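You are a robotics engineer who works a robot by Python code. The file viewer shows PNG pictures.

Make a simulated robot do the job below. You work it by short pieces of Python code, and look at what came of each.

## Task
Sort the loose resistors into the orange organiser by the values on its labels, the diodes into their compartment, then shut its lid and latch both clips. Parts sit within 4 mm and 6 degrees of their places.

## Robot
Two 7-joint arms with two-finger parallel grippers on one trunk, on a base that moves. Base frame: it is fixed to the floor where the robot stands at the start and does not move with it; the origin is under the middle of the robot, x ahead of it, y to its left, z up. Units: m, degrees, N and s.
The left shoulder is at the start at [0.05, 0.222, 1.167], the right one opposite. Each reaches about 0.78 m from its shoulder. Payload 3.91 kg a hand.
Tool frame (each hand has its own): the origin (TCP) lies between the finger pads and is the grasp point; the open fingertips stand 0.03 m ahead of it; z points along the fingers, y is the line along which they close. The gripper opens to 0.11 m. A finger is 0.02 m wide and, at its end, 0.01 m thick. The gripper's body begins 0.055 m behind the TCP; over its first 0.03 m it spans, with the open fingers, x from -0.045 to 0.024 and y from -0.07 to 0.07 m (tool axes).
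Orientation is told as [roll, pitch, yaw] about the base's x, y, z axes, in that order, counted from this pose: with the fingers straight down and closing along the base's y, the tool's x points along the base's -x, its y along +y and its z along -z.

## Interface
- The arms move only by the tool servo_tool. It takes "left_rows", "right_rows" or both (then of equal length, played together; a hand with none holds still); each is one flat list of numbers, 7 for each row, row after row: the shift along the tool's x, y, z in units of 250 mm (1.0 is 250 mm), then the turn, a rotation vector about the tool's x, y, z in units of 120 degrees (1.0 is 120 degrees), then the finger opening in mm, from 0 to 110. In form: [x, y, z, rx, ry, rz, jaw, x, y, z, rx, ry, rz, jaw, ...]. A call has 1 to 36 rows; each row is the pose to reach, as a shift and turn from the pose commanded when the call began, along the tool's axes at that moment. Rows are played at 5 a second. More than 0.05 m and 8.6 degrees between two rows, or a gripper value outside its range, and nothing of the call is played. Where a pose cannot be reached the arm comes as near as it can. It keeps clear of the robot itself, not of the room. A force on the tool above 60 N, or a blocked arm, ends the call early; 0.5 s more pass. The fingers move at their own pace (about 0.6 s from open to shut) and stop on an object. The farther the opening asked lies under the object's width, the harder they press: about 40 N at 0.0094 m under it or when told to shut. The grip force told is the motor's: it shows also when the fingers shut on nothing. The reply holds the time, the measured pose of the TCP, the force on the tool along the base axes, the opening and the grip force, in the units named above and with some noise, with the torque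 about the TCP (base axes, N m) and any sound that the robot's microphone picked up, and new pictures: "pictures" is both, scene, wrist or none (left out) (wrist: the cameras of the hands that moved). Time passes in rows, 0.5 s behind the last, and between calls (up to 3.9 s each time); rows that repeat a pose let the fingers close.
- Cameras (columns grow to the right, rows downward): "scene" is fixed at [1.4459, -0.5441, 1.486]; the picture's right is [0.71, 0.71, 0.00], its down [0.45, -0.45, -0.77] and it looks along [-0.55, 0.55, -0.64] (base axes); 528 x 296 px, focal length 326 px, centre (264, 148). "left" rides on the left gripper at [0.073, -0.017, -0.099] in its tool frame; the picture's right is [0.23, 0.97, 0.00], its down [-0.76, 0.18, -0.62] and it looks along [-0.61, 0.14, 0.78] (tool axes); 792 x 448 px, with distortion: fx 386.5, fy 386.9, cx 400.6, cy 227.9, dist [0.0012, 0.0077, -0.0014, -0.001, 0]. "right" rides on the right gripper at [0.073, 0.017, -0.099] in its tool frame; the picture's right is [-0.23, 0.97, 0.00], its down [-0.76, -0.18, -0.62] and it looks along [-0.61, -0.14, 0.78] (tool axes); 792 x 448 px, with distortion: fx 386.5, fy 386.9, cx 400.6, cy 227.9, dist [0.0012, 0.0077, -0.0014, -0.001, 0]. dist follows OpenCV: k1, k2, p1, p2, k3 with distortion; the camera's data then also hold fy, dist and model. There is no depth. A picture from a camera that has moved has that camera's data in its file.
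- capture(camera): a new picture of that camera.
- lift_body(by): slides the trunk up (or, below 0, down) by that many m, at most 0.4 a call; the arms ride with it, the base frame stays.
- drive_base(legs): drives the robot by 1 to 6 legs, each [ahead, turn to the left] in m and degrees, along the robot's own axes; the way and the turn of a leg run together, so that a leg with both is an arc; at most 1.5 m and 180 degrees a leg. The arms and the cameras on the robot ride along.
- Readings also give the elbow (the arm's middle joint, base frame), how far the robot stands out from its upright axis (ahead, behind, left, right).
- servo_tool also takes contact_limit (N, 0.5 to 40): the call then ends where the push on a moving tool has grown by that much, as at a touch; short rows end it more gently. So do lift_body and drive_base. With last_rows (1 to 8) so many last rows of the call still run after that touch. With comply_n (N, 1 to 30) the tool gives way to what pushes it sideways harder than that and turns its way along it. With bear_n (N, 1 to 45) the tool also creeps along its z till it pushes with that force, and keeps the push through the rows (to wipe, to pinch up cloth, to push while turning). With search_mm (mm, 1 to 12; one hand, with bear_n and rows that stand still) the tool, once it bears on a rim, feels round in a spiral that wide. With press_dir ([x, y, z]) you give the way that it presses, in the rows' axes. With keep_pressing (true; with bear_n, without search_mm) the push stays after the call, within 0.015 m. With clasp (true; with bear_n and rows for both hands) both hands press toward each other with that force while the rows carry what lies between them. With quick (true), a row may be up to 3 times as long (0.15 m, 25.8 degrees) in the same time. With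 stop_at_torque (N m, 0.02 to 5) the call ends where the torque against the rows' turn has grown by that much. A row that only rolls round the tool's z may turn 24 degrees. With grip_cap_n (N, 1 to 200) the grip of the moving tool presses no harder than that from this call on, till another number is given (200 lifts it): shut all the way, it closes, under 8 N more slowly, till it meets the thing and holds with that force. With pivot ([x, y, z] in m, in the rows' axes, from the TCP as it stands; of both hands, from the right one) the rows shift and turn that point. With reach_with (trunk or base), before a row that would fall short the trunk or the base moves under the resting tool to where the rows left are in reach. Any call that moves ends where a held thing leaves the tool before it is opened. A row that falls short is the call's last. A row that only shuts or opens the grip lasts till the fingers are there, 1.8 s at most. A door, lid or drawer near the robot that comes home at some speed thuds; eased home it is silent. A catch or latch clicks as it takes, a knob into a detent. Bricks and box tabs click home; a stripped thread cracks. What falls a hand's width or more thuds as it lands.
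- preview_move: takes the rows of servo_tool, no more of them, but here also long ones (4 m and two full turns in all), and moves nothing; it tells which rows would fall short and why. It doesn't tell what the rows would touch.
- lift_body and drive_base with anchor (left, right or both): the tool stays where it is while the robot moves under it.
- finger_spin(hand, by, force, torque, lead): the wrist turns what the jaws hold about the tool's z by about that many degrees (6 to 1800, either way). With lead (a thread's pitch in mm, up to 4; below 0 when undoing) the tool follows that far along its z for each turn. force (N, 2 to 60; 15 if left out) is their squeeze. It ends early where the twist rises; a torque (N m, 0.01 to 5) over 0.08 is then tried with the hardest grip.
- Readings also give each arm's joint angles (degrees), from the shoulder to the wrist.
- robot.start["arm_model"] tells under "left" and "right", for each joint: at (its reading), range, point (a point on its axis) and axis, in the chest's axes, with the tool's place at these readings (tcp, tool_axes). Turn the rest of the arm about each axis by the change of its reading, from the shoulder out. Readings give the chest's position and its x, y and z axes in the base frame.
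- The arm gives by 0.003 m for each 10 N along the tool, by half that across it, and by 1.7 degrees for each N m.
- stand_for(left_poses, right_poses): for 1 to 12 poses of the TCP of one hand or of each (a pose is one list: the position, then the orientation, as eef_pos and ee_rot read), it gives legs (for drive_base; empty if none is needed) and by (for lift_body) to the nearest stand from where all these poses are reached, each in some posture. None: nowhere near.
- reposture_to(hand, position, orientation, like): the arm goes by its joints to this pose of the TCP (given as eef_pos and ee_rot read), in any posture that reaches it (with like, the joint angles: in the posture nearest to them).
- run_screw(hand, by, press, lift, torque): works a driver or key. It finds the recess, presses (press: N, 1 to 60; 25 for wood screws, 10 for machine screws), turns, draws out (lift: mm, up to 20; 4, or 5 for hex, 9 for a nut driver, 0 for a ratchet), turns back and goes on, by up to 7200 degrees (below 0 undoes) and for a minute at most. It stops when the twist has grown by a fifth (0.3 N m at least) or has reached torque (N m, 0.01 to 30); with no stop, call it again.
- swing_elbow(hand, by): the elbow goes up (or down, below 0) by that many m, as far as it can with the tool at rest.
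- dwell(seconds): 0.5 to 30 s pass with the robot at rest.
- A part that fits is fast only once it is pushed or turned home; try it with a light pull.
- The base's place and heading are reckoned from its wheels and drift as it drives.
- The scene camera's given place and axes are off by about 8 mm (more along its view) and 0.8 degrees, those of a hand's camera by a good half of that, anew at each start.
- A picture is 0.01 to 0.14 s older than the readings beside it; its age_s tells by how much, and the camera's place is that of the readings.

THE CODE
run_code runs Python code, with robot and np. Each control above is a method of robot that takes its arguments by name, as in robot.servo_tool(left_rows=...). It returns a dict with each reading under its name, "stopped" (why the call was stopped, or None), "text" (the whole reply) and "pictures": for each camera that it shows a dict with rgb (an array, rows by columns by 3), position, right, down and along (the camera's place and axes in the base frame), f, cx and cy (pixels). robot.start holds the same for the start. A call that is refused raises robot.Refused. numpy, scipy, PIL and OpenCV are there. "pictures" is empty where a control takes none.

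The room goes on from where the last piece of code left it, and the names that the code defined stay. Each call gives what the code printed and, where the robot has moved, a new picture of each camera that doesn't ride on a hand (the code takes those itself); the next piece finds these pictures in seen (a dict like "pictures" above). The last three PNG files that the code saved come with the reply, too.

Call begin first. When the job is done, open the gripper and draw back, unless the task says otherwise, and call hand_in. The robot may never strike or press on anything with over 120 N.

Request:
begin()

```text
The code runs in /workdir/runs/start0.
time: 0.0
left_eef_pos: [0.3182, 0.1273, 1.0399]
left_ee_rot: [0.0, -0.1, 0.1]
left_force: [-0.1, 1.1, 0.4]
left_torque: [0.01, 0.04, 0.02]
left_finger_gap: 0.11
left_gripper_force: 0.2
left_joint angles: [148.5, 25.1, -139.1, 128.4, 129.4, -52.9, 66.0]
left_elbow: [0.207, 0.3353, 1.3922]
right_eef_pos: [0.3636, -0.1745, 1.1217]
right_ee_rot: [0.0, 0.0, 0.0]
right_force: [-1.0, -0.1, 0.5]
right_torque: [0.03, 0.02, 0.01]
right_finger_gap: 0.1101
right_gripper_force: 0.2
right_joint angles: [92.0, 44.4, -62.6, 115.0, -75.6, 115.2, -105.9]
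right_elbow: [0.2745, -0.4168, 1.1838]
trunk travel left (down, up): [-0.409, 0.073]
robot x, y, heading: [0.0008, 0.0, -0.1]
stands out: [0.409, 0.293, 0.406, 0.487]
chest position: [0.0009, -0.0006, 1.1687]
chest axes: [[1.0, 0.0, 0.0], [0.0, 1.0, 0.0], [0.0, 0.0, 1.0]]
at 0 s; pictures: scene
```

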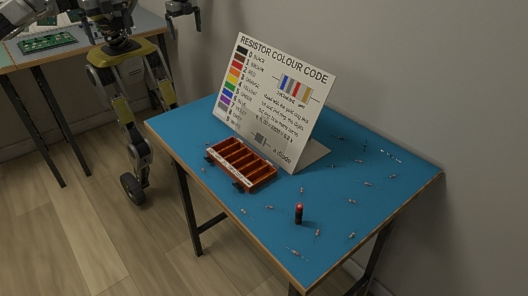

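```python
import numpy as np, cv2
from PIL import Image
print(robot.start.keys())
print(robot.start['text'])
print(robot.start['arm_model'])
for k,v in robot.start['pictures'].items():
    print(k,{a:b for a,b in v.items() if a!='rgb'})
r=robot.capture(camera='scene'); print(r.keys())
p=r['pictures']['scene']
Image.fromarray(p['rgb']).resize((1584,888),Image.LANCZOS).save('scene.png')
for c in ['left','right']:
    r=robot.capture(camera=c); p=r['pictures'][c]
    print(c,{a:b for a,b in p.items() if a!='rgb'})
    Image.fromarray(p['rgb']).save(c+'.png')
```

```text
dict_keys(['stopped', 'text', 'time', 'left_eef_pos', 'left_ee_rot', 'left_force', 'left_torque', 'left_finger_gap', 'left_gripper_force', 'left_joint angles', 'left_elbow', 'right_eef_pos', 'right_ee_rot', 'right_force', 'right_torque', 'right_finger_gap', 'right_gripper_force', 'right_joint angles', 'right_elbow', 'trunk travel left (down, up)', 'robot x, y, heading', 'stands out', 'chest position', 'chest axes', 'pictures', 'arm_model'])
time: 0.0
left_eef_pos: [0.3182, 0.1273, 1.0399]
left_ee_rot: [0.0, -0.1, 0.1]
left_force: [-0.1, 1.1, 0.4]
left_torque: [0.01, 0.04, 0.02]
left_finger_gap: 0.11
left_gripper_force: 0.2
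left_joint angles: [148.5, 25.1, -139.1, 128.4, 129.4, -52.9, 66.0]
left_elbow: [0.207, 0.3353, 1.3922]
right_eef_pos: [0.3636, -0.1745, 1.1217]
right_ee_rot: [0.0, 0.0, 0.0]
right_force: [-1.0, -0.1, 0.5]
right_torque: [0.03, 0.02, 0.01]
right_finger_gap: 0.1101
right_gripper_force: 0.2
right_joint angles: [92.0, 44.4, -62.6, 115.0, -75.6, 115.2, -105.9]
right_elbow: [0.2745, -0.4168, 1.1838]
trunk travel left (down, up): [-0.409, 0.073]
robot x, y, heading: [0.0008, 0.0, -0.1]
stands out: [0.409, 0.293, 0.406, 0.487]
chest position: [0.0009, -0.0006, 1.1687]
chest axes: [[1.0, 0.0, 0.0], [0.0, 1.0, 0.0], [0.0, 0.0, 1.0]]
{'left': {'at': [148.54, 25.13, -139.11, 128.42, 129.41, -52.86, 66.04], 'range': [[-66.0, 170.0], [-23.0, 147.0], [-147.0, 147.0], [2.0, 144.0], [-164.0, 164.0], [-115.0, 115.0], [-172.0, 172.0]], 'point': [[0.05, 0.1578, 0.0], [0.05, 0.2222, 0.0], [0.0922, 0.2602, 0.0689], [0.2064, 0.3368, 0.2267], [0.2536, 0.269, 0.1812], [0.3173, 0.1263, 0.0631], [0.3174, 0.1263, 0.0081]], 'axis': [[0.0, -1.0, 0.0], [-0.853, 0.0, 0.5219], [-0.4725, -0.4247, -0.7723], [0.3908, 0.6844, -0.6155], [-0.3254, 0.7282, 0.6031], [-0.9134, -0.4071, -0.0012], [-0.0014, 0.0003, 1.0]], 'slides': [False, False, False, False, False, False, False], 'tcp': [0.3176, 0.1263, -0.1269], 'tool_axes': [[-1.0, -0.0011, -0.0014], [-0.0011, 1.0, -0.0003], [0.0014, -0.0003, -1.0]]}, 'right': {'at': [92.0, 44.42, -62.61, 114.95, -75.58, 115.16, -105.88], 'range': [[-66.0, 170.0], [-23.0, 147.0], [-147.0, 147.0], [2.0, 144.0], [-164.0, 164.0], [-115.0, 115.0], [-172.0, 172.0]], 'point': [[0.05, -0.1578, 0.0], [0.05, -0.2222, 0.0], [0.1137, -0.2847, 0.0022], [0.2745, -0.4178, 0.017], [0.3154, -0.345, 0.0608], [0.3638, -0.1745, 0.1442], [0.3639, -0.1745, 0.0892]], 'axis': [[0.0, -1.0, 0.0], [0.0349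, 0.0, -0.9994], [0.7138, -0.6999, 0.0249], [-0.3527, -0.3286, 0.8762], [0.2474, 0.8703, 0.4259], [-0.9618, 0.2736, -0.0003], [0.0006, 0.0007, -1.0]], 'slides': [False, False, False, False, False, False, False], 'tcp': [0.3639, -0.1744, -0.0458], 'tool_axes': [[-1.0, 0.0, -0.0006], [0.0, 1.0, 0.0007], [0.0006, 0.0007, -1.0]]}}
scene {'position': array([ 1.4459, -0.5441,  1.486 ]), 'right': array([0.7083, 0.7059, 0.    ]), 'down': array([ 0.4483, -0.4499, -0.7724]), 'along': array([-0.5452,  0.5471, -0.6351]), 'f': 325.9, 'cx': 264.0, 'cy': 148.0, 'age_s': 0.026}
right {'position': array([ 0.2898, -0.1562,  1.2208]), 'right': array([0.2266, 0.9739, 0.0017]), 'down': array([ 0.7605, -0.178 ,  0.6246]), 'along': array([ 0.6086, -0.1402, -0.781 ]), 'f': 386.5, 'cx': 400.6, 'cy': 227.9, 'fy': 386.9, 'dist': array([ 0.0012,  0.0077, -0.0014, -0.001 ,  0.    ]), 'model': 'radial', 'age_s': 0.047}
left {'position': array([0.2444, 0.109 , 1.1395]), 'right': array([-2.285e-01,  9.736e-01, -2.000e-04]), 'down': array([0.7599, 0.1784, 0.625 ]), 'along': array([ 0.6084,  0.1427, -0.7806]), 'f': 386.5, 'cx': 400.6, 'cy': 227.9, 'fy': 386.9, 'dist': array([ 0.0012,  0.0077, -0.0014, -0.001 ,  0.    ]), 'model': 'radial', 'age_s': 0.038}
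dict_keys(['stopped', 'text', 'taken', 'pictures'])
left {'position': array([0.2444, 0.109 , 1.1395]), 'right': array([-2.285e-01,  9.736e-01, -2.000e-04]), 'down': array([0.7599, 0.1784, 0.625 ]), 'along': array([ 0.6084,  0.1427, -0.7806]), 'f': 386.5, 'cx': 400.6, 'cy': 227.9, 'fy': 386.9, 'dist': array([ 0.0012,  0.0077, -0.0014, -0.001 ,  0.    ]), 'model': 'radial', 'age_s': 0.038}
right {'position': array([ 0.2898, -0.1562,  1.2208]), 'right': array([0.2266, 0.9739, 0.0017]), 'down': array([ 0.7605, -0.178 ,  0.6246]), 'along': array([ 0.6086, -0.1402, -0.781 ]), 'f': 386.5, 'cx': 400.6, 'cy': 227.9, 'fy': 386.9, 'dist': array([ 0.0012,  0.0077, -0.0014, -0.001 ,  0.    ]), 'model': 'radial', 'age_s': 0.047}
at 0 s; pictures: scene.png, left.png, right.png
```

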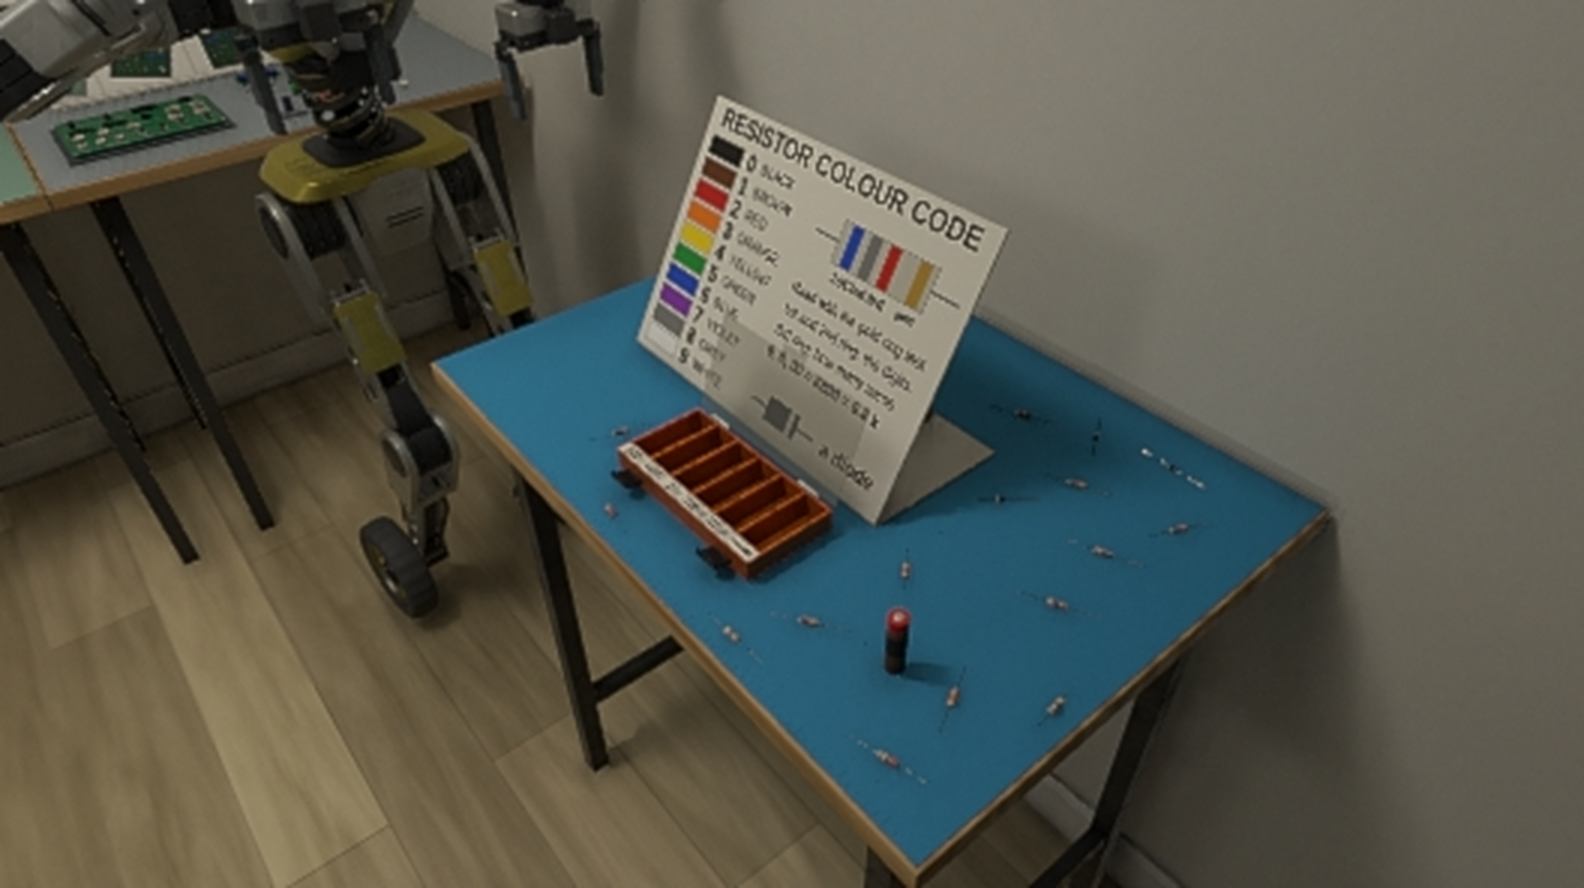

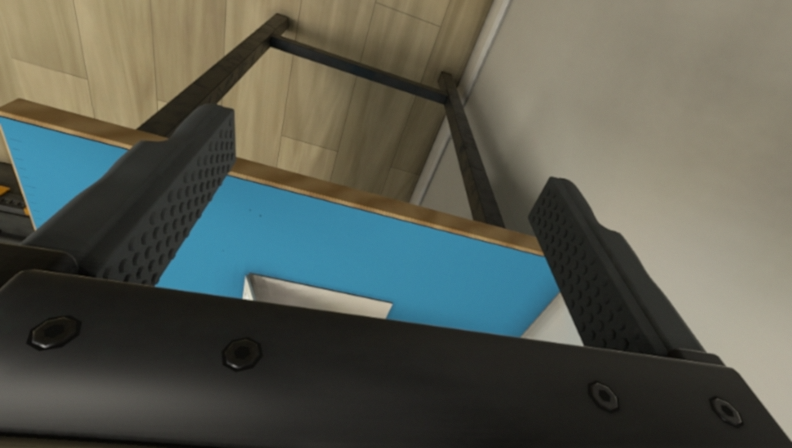

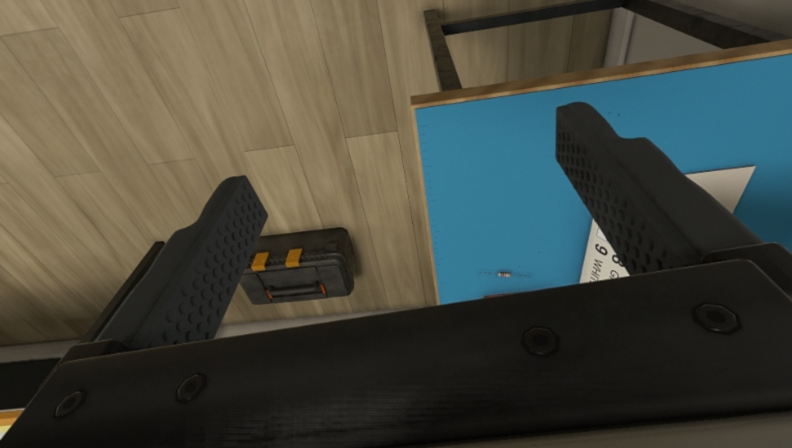

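```python
from scipy.spatial.transform import Rotation as Rot
def ray(p,u,v):
    if 'dist' in p:
        K=np.array([[p['f'],0,p['cx']],[0,p['fy'],p['cy']],[0,0,1]])
        x,y=cv2.undistortPoints(np.array([[[u,v]]],float),K,np.array(p['dist'],float))[0,0]
    else:
        x,y=(u-p['cx'])/p['f'],(v-p['cy'])/p['f']
    d=np.array(p['along'])+x*np.array(p['right'])+y*np.array(p['down'])
    return np.array(p['position']),d/np.linalg.norm(d)
def onz(p,u,v,z):
    o,d=ray(p,u,v); return o+d*(z-o[2])/d[2]
def tri(obs):
    A=np.zeros((3,3));b=np.zeros(3);rs=[ray(*o) for o in obs]
    for o,d in rs:
        M=np.eye(3)-np.outer(d,d);A+=M;b+=M@o
    X=np.linalg.solve(A,b)
    return X,[float(np.linalg.norm(np.cross(X-o,d))) for o,d in rs]
def proj(p,X):
    X=np.atleast_2d(X)-np.array(p['position'])
    c=np.stack([X@np.array(p['right']),X@np.array(p['down']),X@np.array(p['along'])],1)
    K=np.array([[p['f'],0,p['cx']],[0,p.get('fy',p['f']),p['cy']],[0,0,1]])
    return cv2.projectPoints(c,np.zeros(3),np.zeros(3),K,np.array(p.get('dist',np.zeros(5)),float))[0][:,0]
np.set_printoptions(precision=4,suppress=True,linewidth=160)
P=robot.start['pictures'];S=P['scene'];Lc=P['left'];Rc=P['right']
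print(tri([(S,144,122),(Rc,412,104),(Lc,0,116)]))
print(tri([(S,622/3,432/3),(Rc,504,274)]))
z=0.75
X,_=tri([(S,622/3,432/3),(Rc,504,274)]);z=X[2]
for n,uv in dict(c1=(432,366),c2=(918,868),c3=(1328,510),boxFL=(620,455),boxFR=(750,575),chartL=(638,340),chartR=(878,523),bat=(895,670)).items():
    print(n,onz(S,uv[0]/3,uv[1]/3,z))
for uv in [(243,300),(352,290),(347,230),(250,237)]: print(onz(Rc,*uv,0.1))
print(onz(Rc,240,325,0),onz(Rc,430,305,0),onz(Rc,0,345,0))
print(onz(Rc,608,65,0), onz(Lc,412,203,0))
print(onz(S,190/3,560/3,0),onz(S,268/3,525/3,0),onz(S,597/3,768/3,0),onz(S,420/3,615/3,0))
```

```text
(array([ 0.4502, -0.1765,  0.8186]), [0.015037605776049512, 0.007627063089962328, 0.012258526342838541])
(array([ 0.7277, -0.093 ,  0.8181]), [0.006817023342840233, 0.006817023342840237])
c1 [ 0.4655 -0.1678  0.8181]
c2 [ 1.2672 -0.2391  0.8181]
c3 [1.3228 0.3342 0.8181]
boxFL [ 0.7562 -0.1106  0.8181]
boxFR [ 0.9797 -0.1313  0.8181]
chartL [0.595  0.0403 0.8181]
chartR [1.0182 0.0044 0.8181]
bat [ 1.1447 -0.1193  0.8181]
[ 1.3987 -1.1165  0.1   ]
[ 1.4457 -0.6356  0.1   ]
[ 1.1275 -0.5541  0.1   ]
[ 1.0768 -0.9211  0.1   ]
[ 1.6682 -1.3069  0.    ] [ 1.7362 -0.3451  0.    ] [ 1.5319 -2.5967  0.    ]
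[0.7714 0.3784 0.    ] [1.0118 0.331  0.    ]
[-0.4519 -0.4233  0.    ] [-0.441  -0.2646  0.    ] [ 0.5489 -0.1151  0.    ] [ 0.0253 -0.1586  0.    ]
at 0 s; pictures: none, as the robot has not moved
```

```python
import pickle
R0=np.diag([-1.,1,-1])
def Rm(rpy): return Rot.from_euler('xyz',rpy,degrees=True).as_matrix()@R0
def rpy_of(R): return Rot.from_matrix(R@R0.T).as_euler('xyz',degrees=True)
ST={'r':robot.start}
JAW={'left':110,'right':110}
def upd(r):
    if 'left_eef_pos' in r: ST['r']=r
    return r
def pose(h):
    r=ST['r']; return np.array(r[h+'_eef_pos']),Rm(r[h+'_ee_rot'])
def mkrows(p0,Ra,way,step=0.04,ang=7.5):
    # way: list of (pos,R,jaw[,step])
    rows=[];pc,Rc_=p0,Ra
    for w in way:
        p,R,j=w[:3]; st=w[3] if len(w)>3 else step
        p=np.array(p,float)
        rv=Rot.from_matrix(Rc_.T@R).as_rotvec()
        n=int(max(1,np.ceil(np.linalg.norm(p-pc)/st),np.ceil(np.degrees(np.linalg.norm(rv))/ang)))
        for i in range(1,n+1):
            pi=pc+(p-pc)*i/n; Ri=Rc_@Rot.from_rotvec(rv*i/n).as_matrix()
            rows.append(list(Ra.T@(pi-p0)/0.25)+list(np.degrees(Rot.from_matrix(Ra.T@Ri).as_rotvec())/120)+[float(j)])
        pc,Rc_=p,R
    return rows
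def flat(rows): return [float(x) for r in rows for x in r]
def brief(h,r=None):
    r=r or ST['r']
    print(h,'pos',r[h+'_eef_pos'],'rot',r[h+'_ee_rot'],'F',r[h+'_force'],'gap',r[h+'_finger_gap'],'gF',r[h+'_gripper_force'],'q',r[h+'_joint angles'],'stop',r['stopped'])
def prev(h,way):
    p0,Ra=pose(h)
    rows=mkrows(p0,Ra,way,step=0.15,ang=25)
    return robot.preview_move(**{h+'_rows':flat(rows)})
def go(h,p=None,R=None,jaw=None,step=0.04,ang=7.5,hold=0,quiet=False,**kw):
    p0,Ra=pose(h)
    if p is None:p=p0
    if R is None:R=Ra
    R=np.array(R,float)
    if R.shape==(3,):R=Rm(R)
    if jaw is None:jaw=JAW[h]
    JAW[h]=jaw
    rows=mkrows(p0,Ra,[(p,R,jaw)],step,ang)
    rows+= [rows[-1]]*hold
    if len(rows)>36:
        r=upd(robot.servo_tool(**{h+'_rows':flat(rows[:30])},**kw))
        if r['stopped']: brief(h); return r
        return go(h,p,R,jaw,step,ang,hold,quiet,**kw)
    r=upd(robot.servo_tool(**{h+'_rows':flat(rows)},**kw))
    if not quiet or r['stopped']: brief(h)
    return r
PICS={}
def cap(c,name=None,save=True,flip=False):
    p=robot.capture(camera=c)['pictures'][c]
    if name:
        PICS[name]=p
        if save: Image.fromarray(p['rgb'][::-1,::-1] if flip else p['rgb']).save(name+'.png')
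    return p
print(prev('right',[([0.36,-0.25,1.15],Rm([0,15,-40]),110)])['text'])
```

```text
every row is in reach
at 0 s; pictures: scene
```

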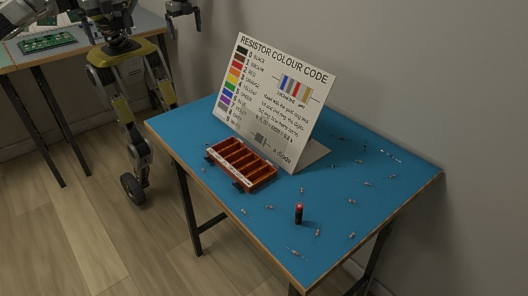

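```python
go('right',[0.38,-0.25,1.18],[0,-20,0],hold=2); cap('right','sv1',flip=True)
go('right',[0.36,-0.30,1.18],[0,-20,-45],hold=2); cap('right','sv2',flip=True)
go('right',[0.30,-0.36,1.18],[0,-15,-90],hold=2); cap('right','sv3',flip=True)
```

```text
right pos [0.3798, -0.2502, 1.1812] rot [0.2, -20.3, 0.1] F [0.5, -0.1, 0.3] gap 0.1101 gF 0.1 q [109.5, 62.4, -70.9, 120.0, -80.7, 106.0, -121.1] stop None
right pos [0.3604, -0.2997, 1.1789] rot [-0.3, -20.0, -44.9] F [0.7, 0.5, -0.8] gap 0.1101 gF 0.1 q [131.1, 63.8, -96.6, 120.1, -79.1, 111.1, -81.7] stop None
right pos [0.3001, -0.3593, 1.1801] rot [0.1, -14.8, -90.2] F [0.2, -0.5, 0.1] gap 0.1101 gF 0.0 q [164.4, 69.4, -131.8, 119.5, -67.6, 115.5, -48.3] stop None
at 5 s; pictures: scene, sv1.png, sv2.png, sv3.png
```

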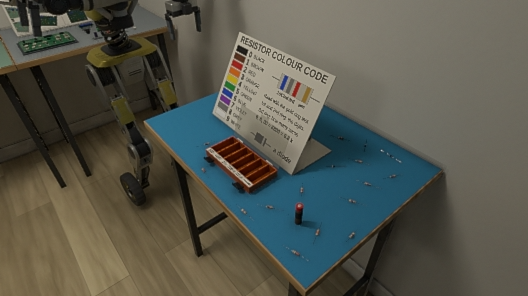

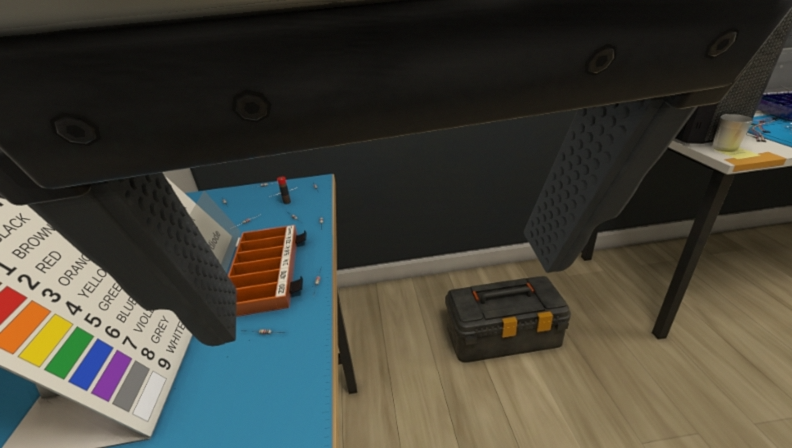

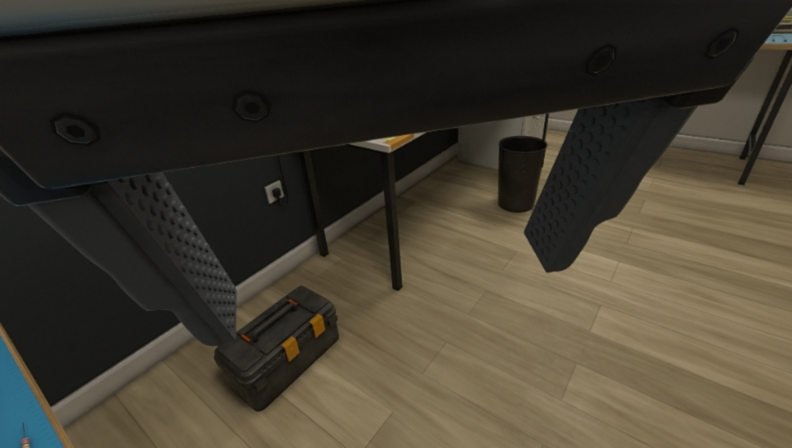

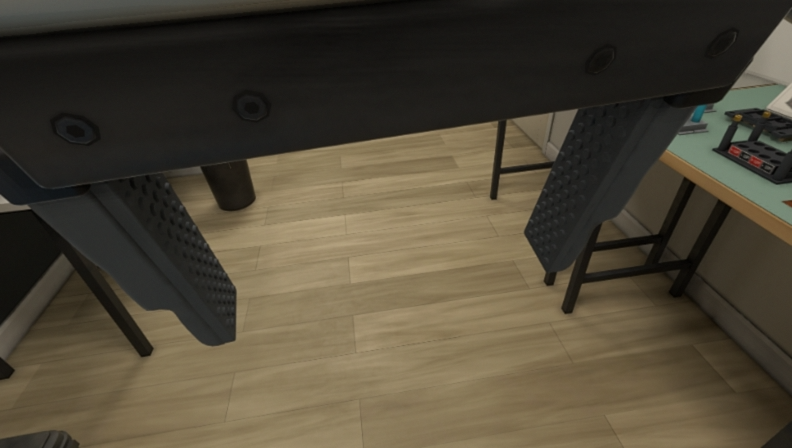

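```python
def uf(u,v): return 791-u,447-v
a=PICS['sv1'];b=PICS['sv2'];c=PICS['sv3']
print('toolbox',onz(a,*uf(461,362),0),onz(a,*uf(563,346),0),onz(b,*uf(258,411),0),onz(b,*uf(338,338),0))
print('leg other table',onz(a,*uf(660,337),0),onz(b,*uf(397,290),0),onz(c,*uf(146,355),0))
print('our leg',onz(a,*uf(352,392),0))
print('back legs',onz(c,*uf(567,312),0),onz(c,*uf(549,285),0))
print('res',tri([(a,*uf(265,331)),(Rc,504,274)]),tri([(a,*uf(265,331)),(S,622/3,432/3)]))
print('corner',tri([(a,*uf(334,175)),(S,918/3,868/3)]))
print('res2',tri([(a,*uf(318,281)),(S,611/3,511/3)]))
print('bat',tri([(a,*uf(282,180)),(S,898/3,615/3)]))
for uv in [(332,447),(333,300),(333,176)]: print(onz(a,*uf(*uv),0.81))
print(onz(Rc,412,106,.81),onz(Rc,434,300,.81),onz(Rc,790,54,.81))
```

```text
toolbox [ 1.1785 -0.6005  0.    ] [ 1.1425 -0.9992  0.    ] [ 1.1961 -0.5869  0.    ] [ 1.1539 -0.978   0.    ]
leg other table [ 1.0833 -1.3667  0.    ] [ 1.09  -1.341  0.   ] [ 1.1088 -1.3422  0.    ]
our leg [ 1.164  -0.1814  0.    ]
back legs [-0.5224 -1.104   0.    ] [-0.5325 -1.2514  0.    ]
res (array([ 0.7222, -0.0999,  0.816 ]), [0.0023193618754949546, 0.002319361875494739]) (array([ 0.7253, -0.0923,  0.8146]), [0.008028203569820307, 0.008028203569820324])
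corner (array([ 1.2636, -0.2436,  0.8073]), [0.008707416280829444, 0.008707416280829477])
res2 (array([ 0.8169, -0.1771,  0.8146]), [0.008378363293003576, 0.0083783632930035])
bat (array([ 1.1372, -0.1211,  0.874 ]), [0.008214228991940275, 0.008214228991940175])
[ 0.5263 -0.1846  0.81  ]
[ 0.7618 -0.2062  0.81  ]
[ 1.2436 -0.2481  0.81  ]
[ 0.4478 -0.1795  0.81  ] [ 0.766  -0.2113  0.81  ] [0.4835 0.1978 0.81  ]
at 5 s; pictures: none, as the robot has not moved
```

```python
C0=np.array([0.448,-0.18]);th=np.radians(-5.0)
ex=np.array([np.cos(th),np.sin(th)]);ey=np.array([-np.sin(th),np.cos(th)])
def tf(X): d=np.array(X[:2])-C0; return np.array([d@ex,d@ey])
pts=[(622,432),(611,511),(731,635),(809,621),(906,570),(953,697),(886,758),(1056,706),(1055,603),(1101,551),(1178,529),(1076,483),(998,498),(1022,414),(1096,437),(1172,468)]
for uv in pts:
    X=onz(S,uv[0]/3,uv[1]/3,0.815); print(uv,X,tf(X))
for n,uv in dict(c1=(432,366),c2=(918,868),c3=(1328,510),boxFR=(750,577),chartL=(638,340),chartR=(878,523),foot=(993,453),bat=(895,670)).items():
    X=onz(S,uv[0]/3,uv[1]/3,.81);print(n,X,tf(X))
print(robot.stand_for(right_poses=[[1.1,0.25,0.83,0,0,85],[0.85,-0.05,0.85,0,0,85],[1.2,-0.2,0.83,0,0,85]])['text'])
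```

```text
(622, 432) [ 0.7232 -0.083   0.815 ] [0.2657 0.1206]
(611, 511) [ 0.8163 -0.1681  0.815 ] [0.3658 0.044 ]
(731, 635) [ 1.0175 -0.1897  0.815 ] [0.5682 0.04  ]
(809, 621) [ 1.0548 -0.1303  0.815 ] [0.6001 0.1024]
(906, 570) [ 1.0761 -0.0222  0.815 ] [0.612 0.212]
(953, 697) [ 1.1947 -0.1046  0.815 ] [0.7373 0.1402]
(886, 758) [ 1.1928 -0.1866  0.815 ] [0.7425 0.0583]
(1056, 706) [ 1.2596 -0.0523  0.815 ] [0.7974 0.1979]
(1055, 603) [1.1974 0.0414 0.815 ] [0.7272 0.2859]
(1101, 551) [1.192  0.1281 0.815 ] [0.7143 0.3718]
(1178, 529) [1.2294 0.2076 0.815 ] [0.7446 0.4542]
(1076, 483) [1.1219 0.1957 0.815 ] [0.6386 0.433 ]
(998, 498) [1.0784 0.1202 0.815 ] [0.6018 0.354 ]
(1022, 414) [1.0153 0.2537 0.815 ] [0.5274 0.4815]
(1096, 437) [1.0961 0.2764 0.815 ] [0.6059 0.5111]
(1172, 468) [1.1803 0.2873 0.815 ] [0.6888 0.5294]
c1 [ 0.4536 -0.1633  0.81  ] [0.0042 0.0172]
c2 [ 1.2651 -0.2354  0.81  ] [0.8188 0.016 ]
c3 [1.3213 0.3448 0.81  ] [0.8243 0.599 ]
boxFR [ 0.9759 -0.128   0.81  ] [0.5213 0.0978]
chartL [0.5847 0.0473 0.81  ] [0.1163 0.2384]
chartR [1.013  0.0111 0.81  ] [0.5462 0.2396]
foot [1.0296 0.1802 0.81  ] [0.548  0.4095]
bat [ 1.141  -0.1142  0.81  ] [0.6846 0.126 ]
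legs: None
by: None
at 5 s; pictures: scene
```

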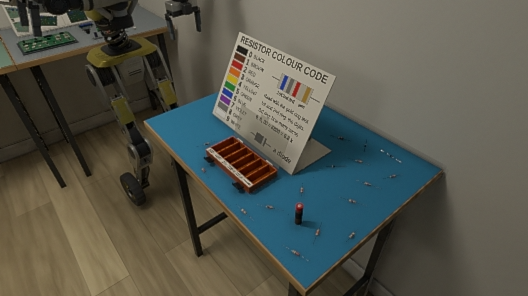

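```python
from scipy.optimize import least_squares
AM=robot.start['arm_model']
def fk(h,q,full=False):
    m=AM[h];R=np.eye(3);t=np.zeros(3);pts=[]
    for i in range(7):
        a=np.array(m['axis'][i]);a=a/np.linalg.norm(a);p=np.array(m['point'][i])
        pts.append(R@p+t)
        Ri=Rot.from_rotvec(a*np.radians(q[i]-m['at'][i])).as_matrix()
        t=R@(p-Ri@p)+t;R=R@Ri
    T=R@np.array(m['tcp'])+t;RT=R@np.array(m['tool_axes']).T
    return (T,RT,np.array(pts)) if full else (T,RT)
r=ST['r'];print(r['chest position'],r['chest axes'],r['stands out'])
T,RT=fk('right',r['right_joint angles']);print(T+r['chest position'],rpy_of(RT),r['right_eef_pos'],r['right_ee_rot'])
for z in (0.75,0.81,0.9):
    print(z,[onz(S,u/3,v/3,z) for u,v in [(0,208),(250,148),(500,85)]])
print([onz(S,u/3,v/3,0) for u,v in [(190,560),(268,525),(0,495),(590,300)]])
print(robot.stand_for(right_poses=[[1.1,0.25,0.83,0,0,85]])['text'])
print(robot.stand_for(right_poses=[[0.85,-0.05,0.85,0,0,85],[1.2,-0.2,0.83,0,0,85]])['text'])
```

```text
[0.0, 0.0002, 1.1666] [[1.0, 0.0, -0.0001], [0.0, 1.0, 0.0], [0.0001, 0.0, 1.0]] [0.369, 0.293, 0.407, 0.566]
[ 0.2991 -0.3593  1.1798] [  0.0002 -14.8749 -90.1309] [0.3001, -0.3593, 1.1801] [0.1, -14.8, -90.2]
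0.75 [array([-0.5672, -0.4065,  0.75  ]), array([-0.5233, -0.0085,  0.75  ]), array([-0.4834,  0.506 ,  0.75  ])]
0.81 [array([-0.4031, -0.4177,  0.81  ]), array([-0.3628, -0.0522,  0.81  ]), array([-0.3261,  0.4204,  0.81  ])]
0.9 [array([-0.1569, -0.4346,  0.9   ]), array([-0.122 , -0.1177,  0.9   ]), array([-0.0902,  0.292 ,  0.9   ])]
[array([-0.4519, -0.4233,  0.    ]), array([-0.441 , -0.2646,  0.    ]), array([-0.9646, -0.6501,  0.    ]), array([-0.7134,  0.7885,  0.    ])]
legs: None
by: None
legs: [[0.0, -33.7], [0.8112, 0.0], [0.0, 93.7]]
by: -0.1
at 5 s; pictures: scene
```

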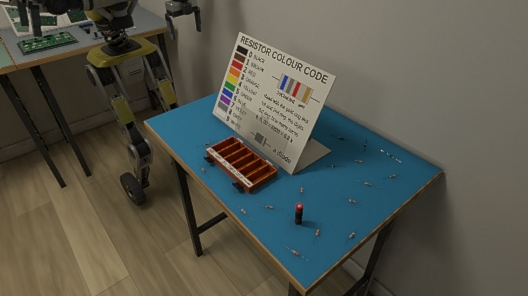

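```python
go('right',[0.34,-0.2,1.15],[0,0,0],hold=1)
go('left',[0.32,0.15,1.13],[0,0,0],hold=1)
r=upd(robot.drive_base(legs=[[0.06,-45],[0.05,-45],[0.42,0]]));print(r['text'])
```

```text
right pos [0.3399, -0.2006, 1.1495] rot [-0.1, 0.1, 0.3] F [-0.1, -0.6, -0.6] gap 0.1101 gF 0.1 q [139.1, 51.3, -111.8, 117.2, -55.9, 93.3, -119.3] stop None
left pos [0.3161, 0.1298, 1.0624] rot [0.4, -0.1, -0.2] F [0.0, -0.4, 0.1] gap 0.11 gF 0.1 q [149.0, 29.4, -135.2, 127.8, 129.4, -59.4, 66.1] stop stopped in row 3 (left hand): the arm was blocked (forearm on something outside); the commanded pose is now the measured one
time: 15.8
left_eef_pos: [0.1982, -0.7983, 1.0626]
left_ee_rot: [0.1, -0.2, -90.6]
left_force: [0.9, 0.3, 0.0]
left_torque: [0.04, 0.01, 0.03]
left_finger_gap: 0.11
left_gripper_force: 0.1
left_joint angles: [148.9, 29.5, -135.2, 127.8, 129.2, -59.3, 66.2]
left_elbow: [0.4253, -0.6838, 1.3868]
right_eef_pos: [-0.1351, -0.8189, 1.1504]
right_ee_rot: [-0.1, 0.1, -90.4]
right_force: [0.1, -0.2, -0.5]
right_torque: [0.0, 0.03, 0.0]
right_finger_gap: 0.1101
right_gripper_force: 0.1
right_joint angles: [138.8, 51.4, -111.7, 117.3, -56.1, 93.2, -119.0]
right_elbow: [-0.3752, -0.6623, 1.3152]
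the left forearm leant on something, up to 14 N
trunk travel left (down, up): [-0.41, 0.073]
robot x, y, heading: [0.0679, -0.4793, -90.5]
stands out: [0.387, 0.293, 0.427, 0.51]
chest position: [0.0702, -0.4799, 1.1682]
chest axes: [[-0.0076, -1.0, 0.0004], [1.0, -0.0076, -0.0001], [0.0001, 0.0004, 1.0]]
stops so far: 1
at 16 s; pictures: scene
```

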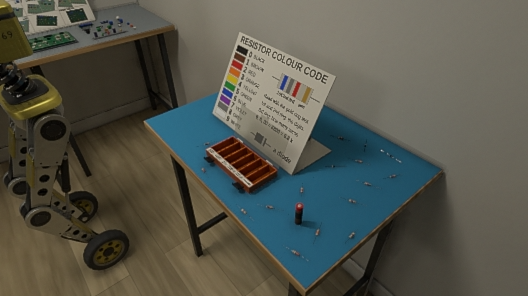

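```python
class Stop(Exception): pass
_go=go
def go(h,p=None,R=None,jaw=None,step=0.04,ang=7.5,hold=0,quiet=False,ok=False,**kw):
    p0,Ra=pose(h)
    if p is None:p=p0
    if R is None:R=Ra
    R=np.array(R,float)
    if R.shape==(3,):R=Rm(R)
    if jaw is None:jaw=JAW[h]
    JAW[h]=jaw
    rows=mkrows(p0,Ra,[(p,R,jaw)],step,ang)
    rows+= [rows[-1]]*hold
    more=len(rows)>36
    r=upd(robot.servo_tool(**{h+'_rows':flat(rows[:30] if more else rows)},**kw))
    extra=[l for l in r['text'].split('\n') if ':' not in l or l.startswith(('sound','heard','note'))]
    if extra: print('EXTRA',extra)
    if r['stopped'] and not ok:
        brief(h); raise Stop(r['stopped'])
    if more and not r['stopped']: return go(h,p,R,jaw,step,ang,hold,quiet,ok,**kw)
    if not quiet: brief(h)
    return r
r=upd(robot.drive_base(legs=[[0.45,90.5],[0.24,0],[0.39,85]]));print(r['text'])
```

```text
time: 25.1
left_eef_pos: [0.7301, -0.1952, 1.0618]
left_ee_rot: [0.1, -0.2, 86.7]
left_force: [-0.1, -0.7, -0.9]
left_torque: [-0.04, 0.01, 0.01]
left_finger_gap: 0.11
left_gripper_force: 0.0
left_joint angles: [148.9, 29.6, -135.2, 127.9, 129.1, -59.3, 66.2]
left_elbow: [0.498, -0.3022, 1.3873]
right_eef_pos: [1.0629, -0.1908, 1.149]
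right_ee_rot: [-0.1, 0.1, 86.9]
right_force: [-0.2, -0.3, -0.5]
right_torque: [0.03, 0.01, 0.02]
right_finger_gap: 0.1101
right_gripper_force: 0.1
right_joint angles: [138.7, 51.5, -111.5, 117.4, -56.2, 93.3, -118.9]
right_elbow: [1.2971, -0.3586, 1.3123]
trunk travel left (down, up): [-0.41, 0.073]
robot x, y, heading: [0.844, -0.5188, 86.8]
stands out: [0.387, 0.293, 0.428, 0.511]
chest position: [0.8426, -0.5182, 1.1677]
chest axes: [[0.0552, 0.9985, 0.0003], [-0.9985, 0.0552, 0.0001], [0.0001, -0.0003, 1.0]]
stops so far: 1
cut short: leg 1, 3
at 25 s; pictures: scene
```

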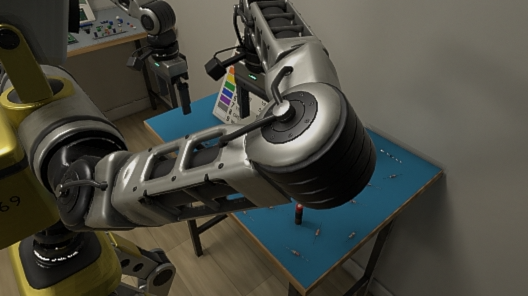

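```python
cap('left','l1',flip=True);cap('right','r1',flip=True)
```

```text
at 25 s; pictures: l1.png, r1.png
```

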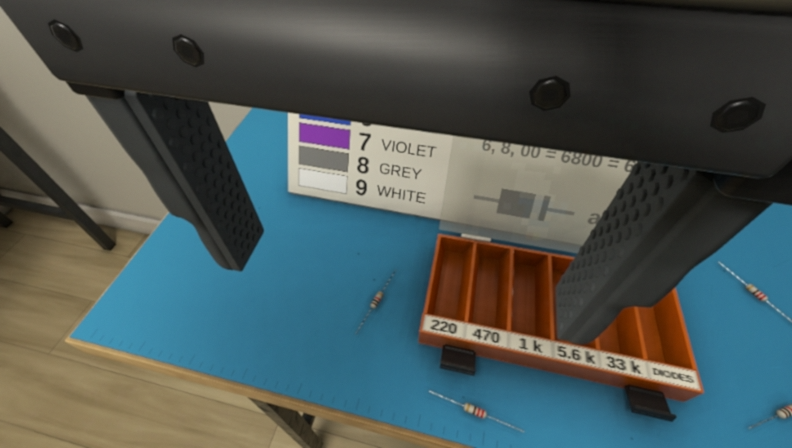

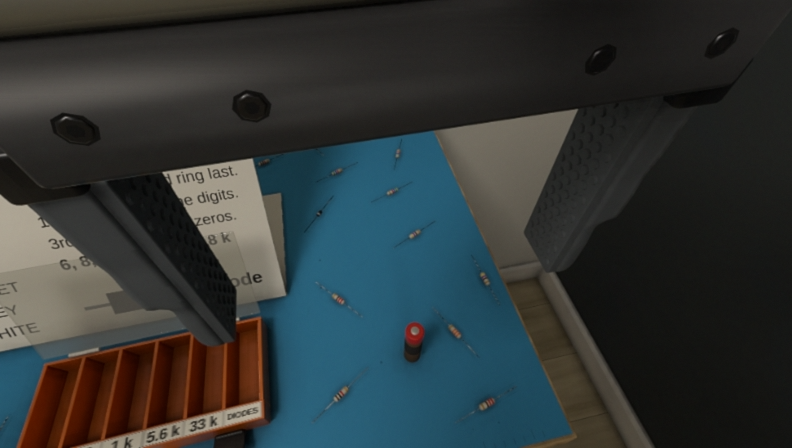

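```python
go('right',[1.10,-0.10,1.12],[0,0,85],hold=3);cap('right','r2',flip=True)
go('right',[1.16,0.0,1.08],[0,0,95],hold=3);cap('right','r3',flip=True)
print(ST['r']['right_elbow'])
```

```text
right pos [1.1003, -0.0982, 1.1205] rot [0.1, -0.1, 85.1] F [-0.3, -0.2, -0.7] gap 0.1101 gF 0.0 q [128.8, 47.7, -115.0, 99.5, -64.4, 91.1, -131.9] stop None
right pos [1.1607, -0.0, 1.0808] rot [-0.1, 0.1, 94.8] F [0.0, 0.2, -0.2] gap 0.1101 gF 0.0 q [116.6, 39.9, -116.0, 71.0, -68.4, 89.2, -161.7] stop None
[1.2567, -0.273, 1.2672]
at 28 s; pictures: scene, r2.png, r3.png
```

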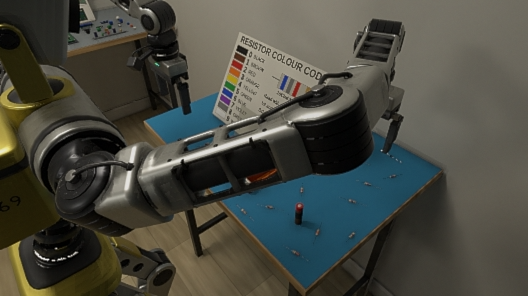

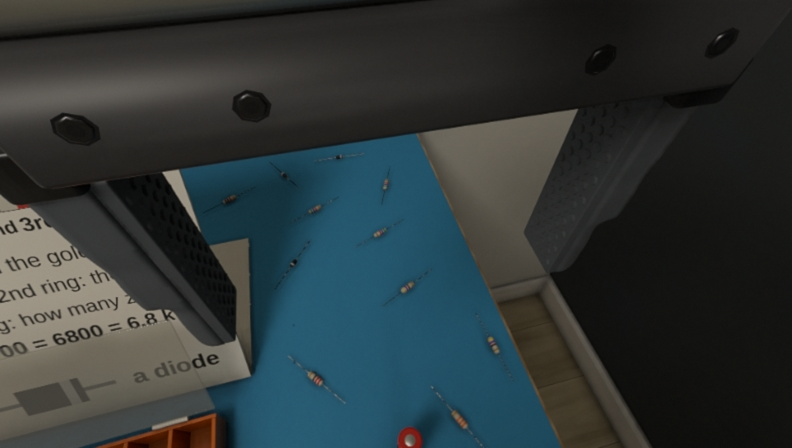

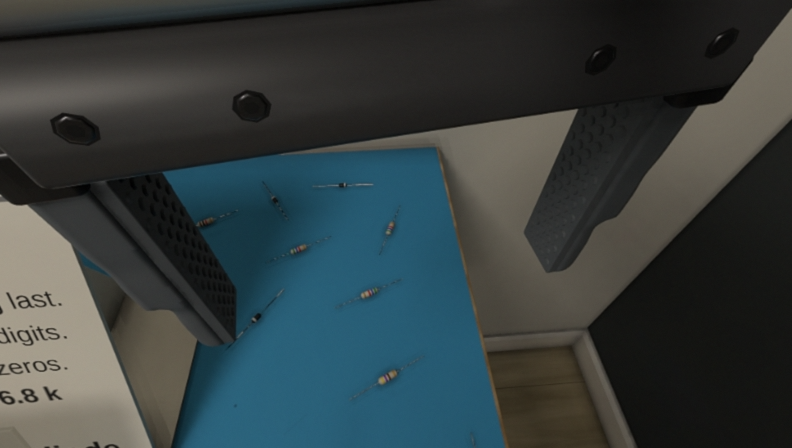

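```python
r1,r2,r3,l1=[PICS[k] for k in('r1','r2','r3','l1')]
obs={'A':[(r1,415,234),(r2,407,287),(r3,388,377)],
'B':[(r1,392,192),(r2,379,233),(r3,370,294)],
'C':[(r1,398,154),(r2,386,185),(r3,390,228)],
'D':[(r1,336,172),(r2,316,209),(r3,298,249)],
'E':[(r1,265,162),(r2,229,200),(r3,205,222)],
'd1':[(r1,318,213),(r2,293,264),(r3,256,317)],
'd2':[(r2,285,174),(r3,275,200)],'d3':[(r2,339,157),(r3,342,185)],
'F':[(r1,339,299),(r2,316,379)],'G':[(r1,484,279),(r2,493,345)],'H':[(r1,454,332),(r2,458,419)],
'bat':[(r1,415,331),(r2,410,439)],'footcorner':[(r1,281,194),(r2,248,239)],'chartBR':[(r1,286,296),(r2,251,376)]}
for k,o in obs.items():
    X,e=tri([(p,*uf(u,v)) for p,u,v in o]);print(k,X,np.round(e,4))
for k,uv in dict(I=(487,404),J=(341,394),corner=(576,435),edge=(540,446)).items(): print(k,onz(r1,*uf(*uv),0.812))
for k,uv in dict(K=(377,299),L=(475,411),corner=(67,339),edge=(480,447)).items(): print(k,onz(l1,*uf(*uv),0.812))
print(onz(r3,*uf(437,149),.81),onz(r3,*uf(300,153),.81))
```

```text
A [1.1618 0.0294 0.8232] [0.0004 0.0013 0.0012]
B [1.1544 0.1146 0.8205] [0.0006 0.0018 0.002 ]
C [1.1885 0.1969 0.817 ] [0.0004 0.0006 0.0002]
D [1.0828 0.1794 0.8213] [0.0009 0.0009 0.0003]
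E [0.976  0.2292 0.8251] [0.0015 0.002  0.0006]
d1 [1.041  0.1049 0.8196] [0.0012 0.0012 0.0008]
d2 [1.0542 0.2557 0.8232] [0.0011 0.0011]
d3 [1.1373 0.2734 0.8181] [0.0004 0.0004]
F [ 1.0425 -0.0412  0.8314] [0.0004 0.0004]
G [ 1.2215 -0.0623  0.827 ] [0. 0.]
H [ 1.1604 -0.1139  0.8228] [0.0006 0.0006]
bat [ 1.1066 -0.1244  0.8864] [0.0004 0.0004]
footcorner [0.9942 0.1508 0.8282] [0.0007 0.0007]
chartBR [ 0.982  -0.0173  0.8272] [0.0003 0.0003]
I [ 1.1677 -0.1925  0.812 ]
J [ 1.0229 -0.1404  0.812 ]
corner [ 1.2409 -0.243   0.812 ]
edge [ 1.2014 -0.2416  0.812 ]
K [ 0.7003 -0.0981  0.812 ]
L [ 0.7991 -0.1836  0.812 ]
corner [ 0.426  -0.1855  0.812 ]
edge [ 0.8038 -0.2088  0.812 ]
[1.2756 0.3321 0.81  ] [1.0826 0.351  0.81  ]
at 28 s; pictures: none, as the robot has not moved
```

```python
go('right',[1.15,-0.17,1.17],[0,0,85],hold=1)
q=list(ST['r']['right_joint angles']);like=q[:4]+[q[4]+180,-q[5],q[6]+180]
print(like)
# check the swing of the tool in my model
for s in np.linspace(0,1,7):
    qq=np.array(q)*(1-s)+np.array(like)*s
    T,RT=fk('right',qq);r=ST['r'];A=np.array(r['chest axes']).T
    print(A@T+r['chest position'])
```

```text
right pos [1.1505, -0.1704, 1.1675] rot [0.1, -0.1, 84.9] F [-1.2, 0.1, 0.1] gap 0.1101 gF 0.1 q [140.0, 61.6, -113.4, 109.0, -61.5, 102.9, -132.1] stop None
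[140.0, 61.6, -113.4, 109.0, 118.5, -102.9, 47.900000000000006]
[ 1.1496 -0.1708  1.1672]
[ 1.0157 -0.156   1.2237]
[ 0.97   -0.1124  1.3406]
[ 1.0246 -0.0345  1.3999]
[1.1063 0.0135 1.34  ]
[ 1.1457 -0.036   1.2232]
[ 1.1496 -0.1709  1.1673]
at 29 s; pictures: scene
```

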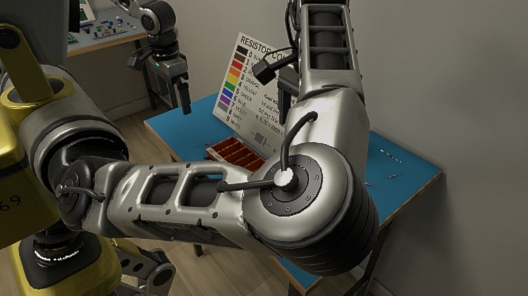

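```python
try:
    r=upd(robot.reposture_to(hand='right',position=[1.15,-0.17,1.17],orientation=[0,0,85],like=like));print(r['text'])
except robot.Refused as e: print('refused',e)
```

```text
time: 34.9
left_eef_pos: [0.7282, -0.1948, 1.0614]
left_ee_rot: [0.2, -0.2, 86.7]
left_force: [0.3, 0.7, 0.7]
left_torque: [-0.02, -0.01, -0.01]
left_finger_gap: 0.11
left_gripper_force: 0.0
left_joint angles: [149.0, 29.7, -135.2, 127.8, 129.2, -59.5, 66.2]
left_elbow: [0.4994, -0.302, 1.3911]
right_eef_pos: [1.1501, -0.1701, 1.1703]
right_ee_rot: [0.1, -0.1, 84.9]
right_force: [0.3, -0.3, 0.3]
right_torque: [0.03, 0.02, -0.01]
right_finger_gap: 0.1101
right_gripper_force: 0.1
right_joint angles: [137.0, 61.9, -109.3, 108.5, 117.8, -104.8, 48.6]
right_elbow: [1.3272, -0.3837, 1.2783]
trunk travel left (down, up): [-0.41, 0.073]
robot x, y, heading: [0.8441, -0.5186, 86.8]
stands out: [0.413, 0.293, 0.428, 0.544]
chest position: [0.844, -0.5176, 1.1669]
chest axes: [[0.055, 0.9985, 0.0], [-0.9985, 0.055, 0.0], [0.0, 0.0, 1.0]]
stops so far: 1
at 35 s; pictures: scene
```

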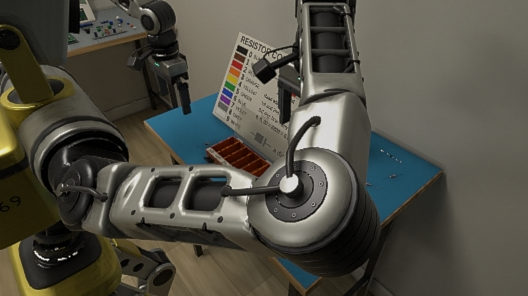

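```python
def lookpose(tgt,yaw,z,ahead=0.06,pitch=0,side=0.0):
    c,s=np.cos(np.radians(yaw)),np.sin(np.radians(yaw))
    return np.array([tgt[0]-ahead*c+side*s,tgt[1]-ahead*s-side*c,z]),Rm([0,pitch,yaw])
CAL=[]
for i,(tgt,yaw,z,ah,pt) in enumerate([((1.11,-0.10),85,1.0,0.06,0),((1.11,-0.11),130,1.0,0.06,0),((1.11,-0.12),175,1.0,0.06,0),((1.11,-0.12),215,1.0,0.05,0),((1.12,-0.11),40,1.0,0.06,0),((1.13,-0.12),-5,1.0,0.05,0),((1.12,-0.10),85,0.99,0.0,20)]):
    p,R=lookpose(tgt,yaw,z,ah,pt)
    if i==4: go('right',None,[0,0,120])
    t=prev('right',[(p,R,110)])['text']
    if 'every row is in reach' not in t: print(i,t);continue
    go('right',p,R,hold=4);CAL.append(cap('right','c%d'%i,save=False))
def sheet(ims,name,cols=2,flip=True,scale=1):
    ims=[im[::-1,::-1] if flip else im for im in ims]
    while len(ims)%cols: ims.append(np.zeros_like(ims[0]))
    im=np.vstack([np.hstack(ims[i:i+cols]) for i in range(0,len(ims),cols)])
    if scale!=1: im=cv2.resize(im,None,fx=scale,fy=scale,interpolation=cv2.INTER_CUBIC)
    Image.fromarray(im).save(name+'.png')
sheet([p['rgb'] for p in CAL],'cal')
```

```text
right pos [1.1049, -0.1615, 1.0007] rot [0.1, 0.0, 85.0] F [0.8, 1.4, -0.1] gap 0.1101 gF 0.0 q [117.3, 59.9, -117.4, 121.3, 99.8, -80.3, 59.3] stop None
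right pos [1.1488, -0.1548, 0.9986] rot [0.0, 0.1, 130.2] F [0.5, -0.3, 0.4] gap 0.1101 gF 0.0 q [115.1, 66.3, -115.6, 117.9, 97.5, -83.4, 5.6] stop None
right pos [1.1704, -0.1243, 1.0007] rot [0.1, 0.1, 174.9] F [0.7, 0.5, 0.0] gap 0.1101 gF 0.2 q [113.5, 64.5, -114.5, 109.2, 98.5, -84.1, -45.9] stop None
right pos [1.1495, -0.092, 0.9998] rot [-0.1, 0.0, -145.2] F [0.7, -0.3, -0.3] gap 0.1101 gF 0.1 q [111.3, 57.0, -113.6, 102.6, 99.9, -82.2, -85.5] stop None
right pos [1.1496, -0.0919, 0.9998] rot [-0.2, 0.2, 120.3] F [-0.9, 0.7, 0.1] gap 0.1101 gF 0.1 q [114.5, 56.0, -118.0, 102.5, 101.6, -80.4, 8.9] stop None
right pos [1.0744, -0.149, 1.0002] rot [0.0, 0.1, 39.7] F [0.6, -0.1, -0.5] gap 0.1101 gF 0.0 q [120.8, 51.3, -122.1, 118.7, 103.5, -75.1, 107.4] stop None
right pos [1.0804, -0.1149, 0.9995] rot [0.1, 0.2, -4.9] F [0.4, 0.6, -0.2] gap 0.1101 gF 0.0 q [120.7, 47.6, -124.0, 110.6, 106.0, -73.7, 146.3] stop None
right pos [1.1196, -0.0993, 0.9912] rot [-0.2, 20.1, 84.9] F [0.5, -0.1, -0.2] gap 0.1101 gF 0.0 q [106.5, 44.7, -114.8, 87.9, 115.3, -93.2, 40.2] stop None
at 55 s; pictures: scene, cal.png
```

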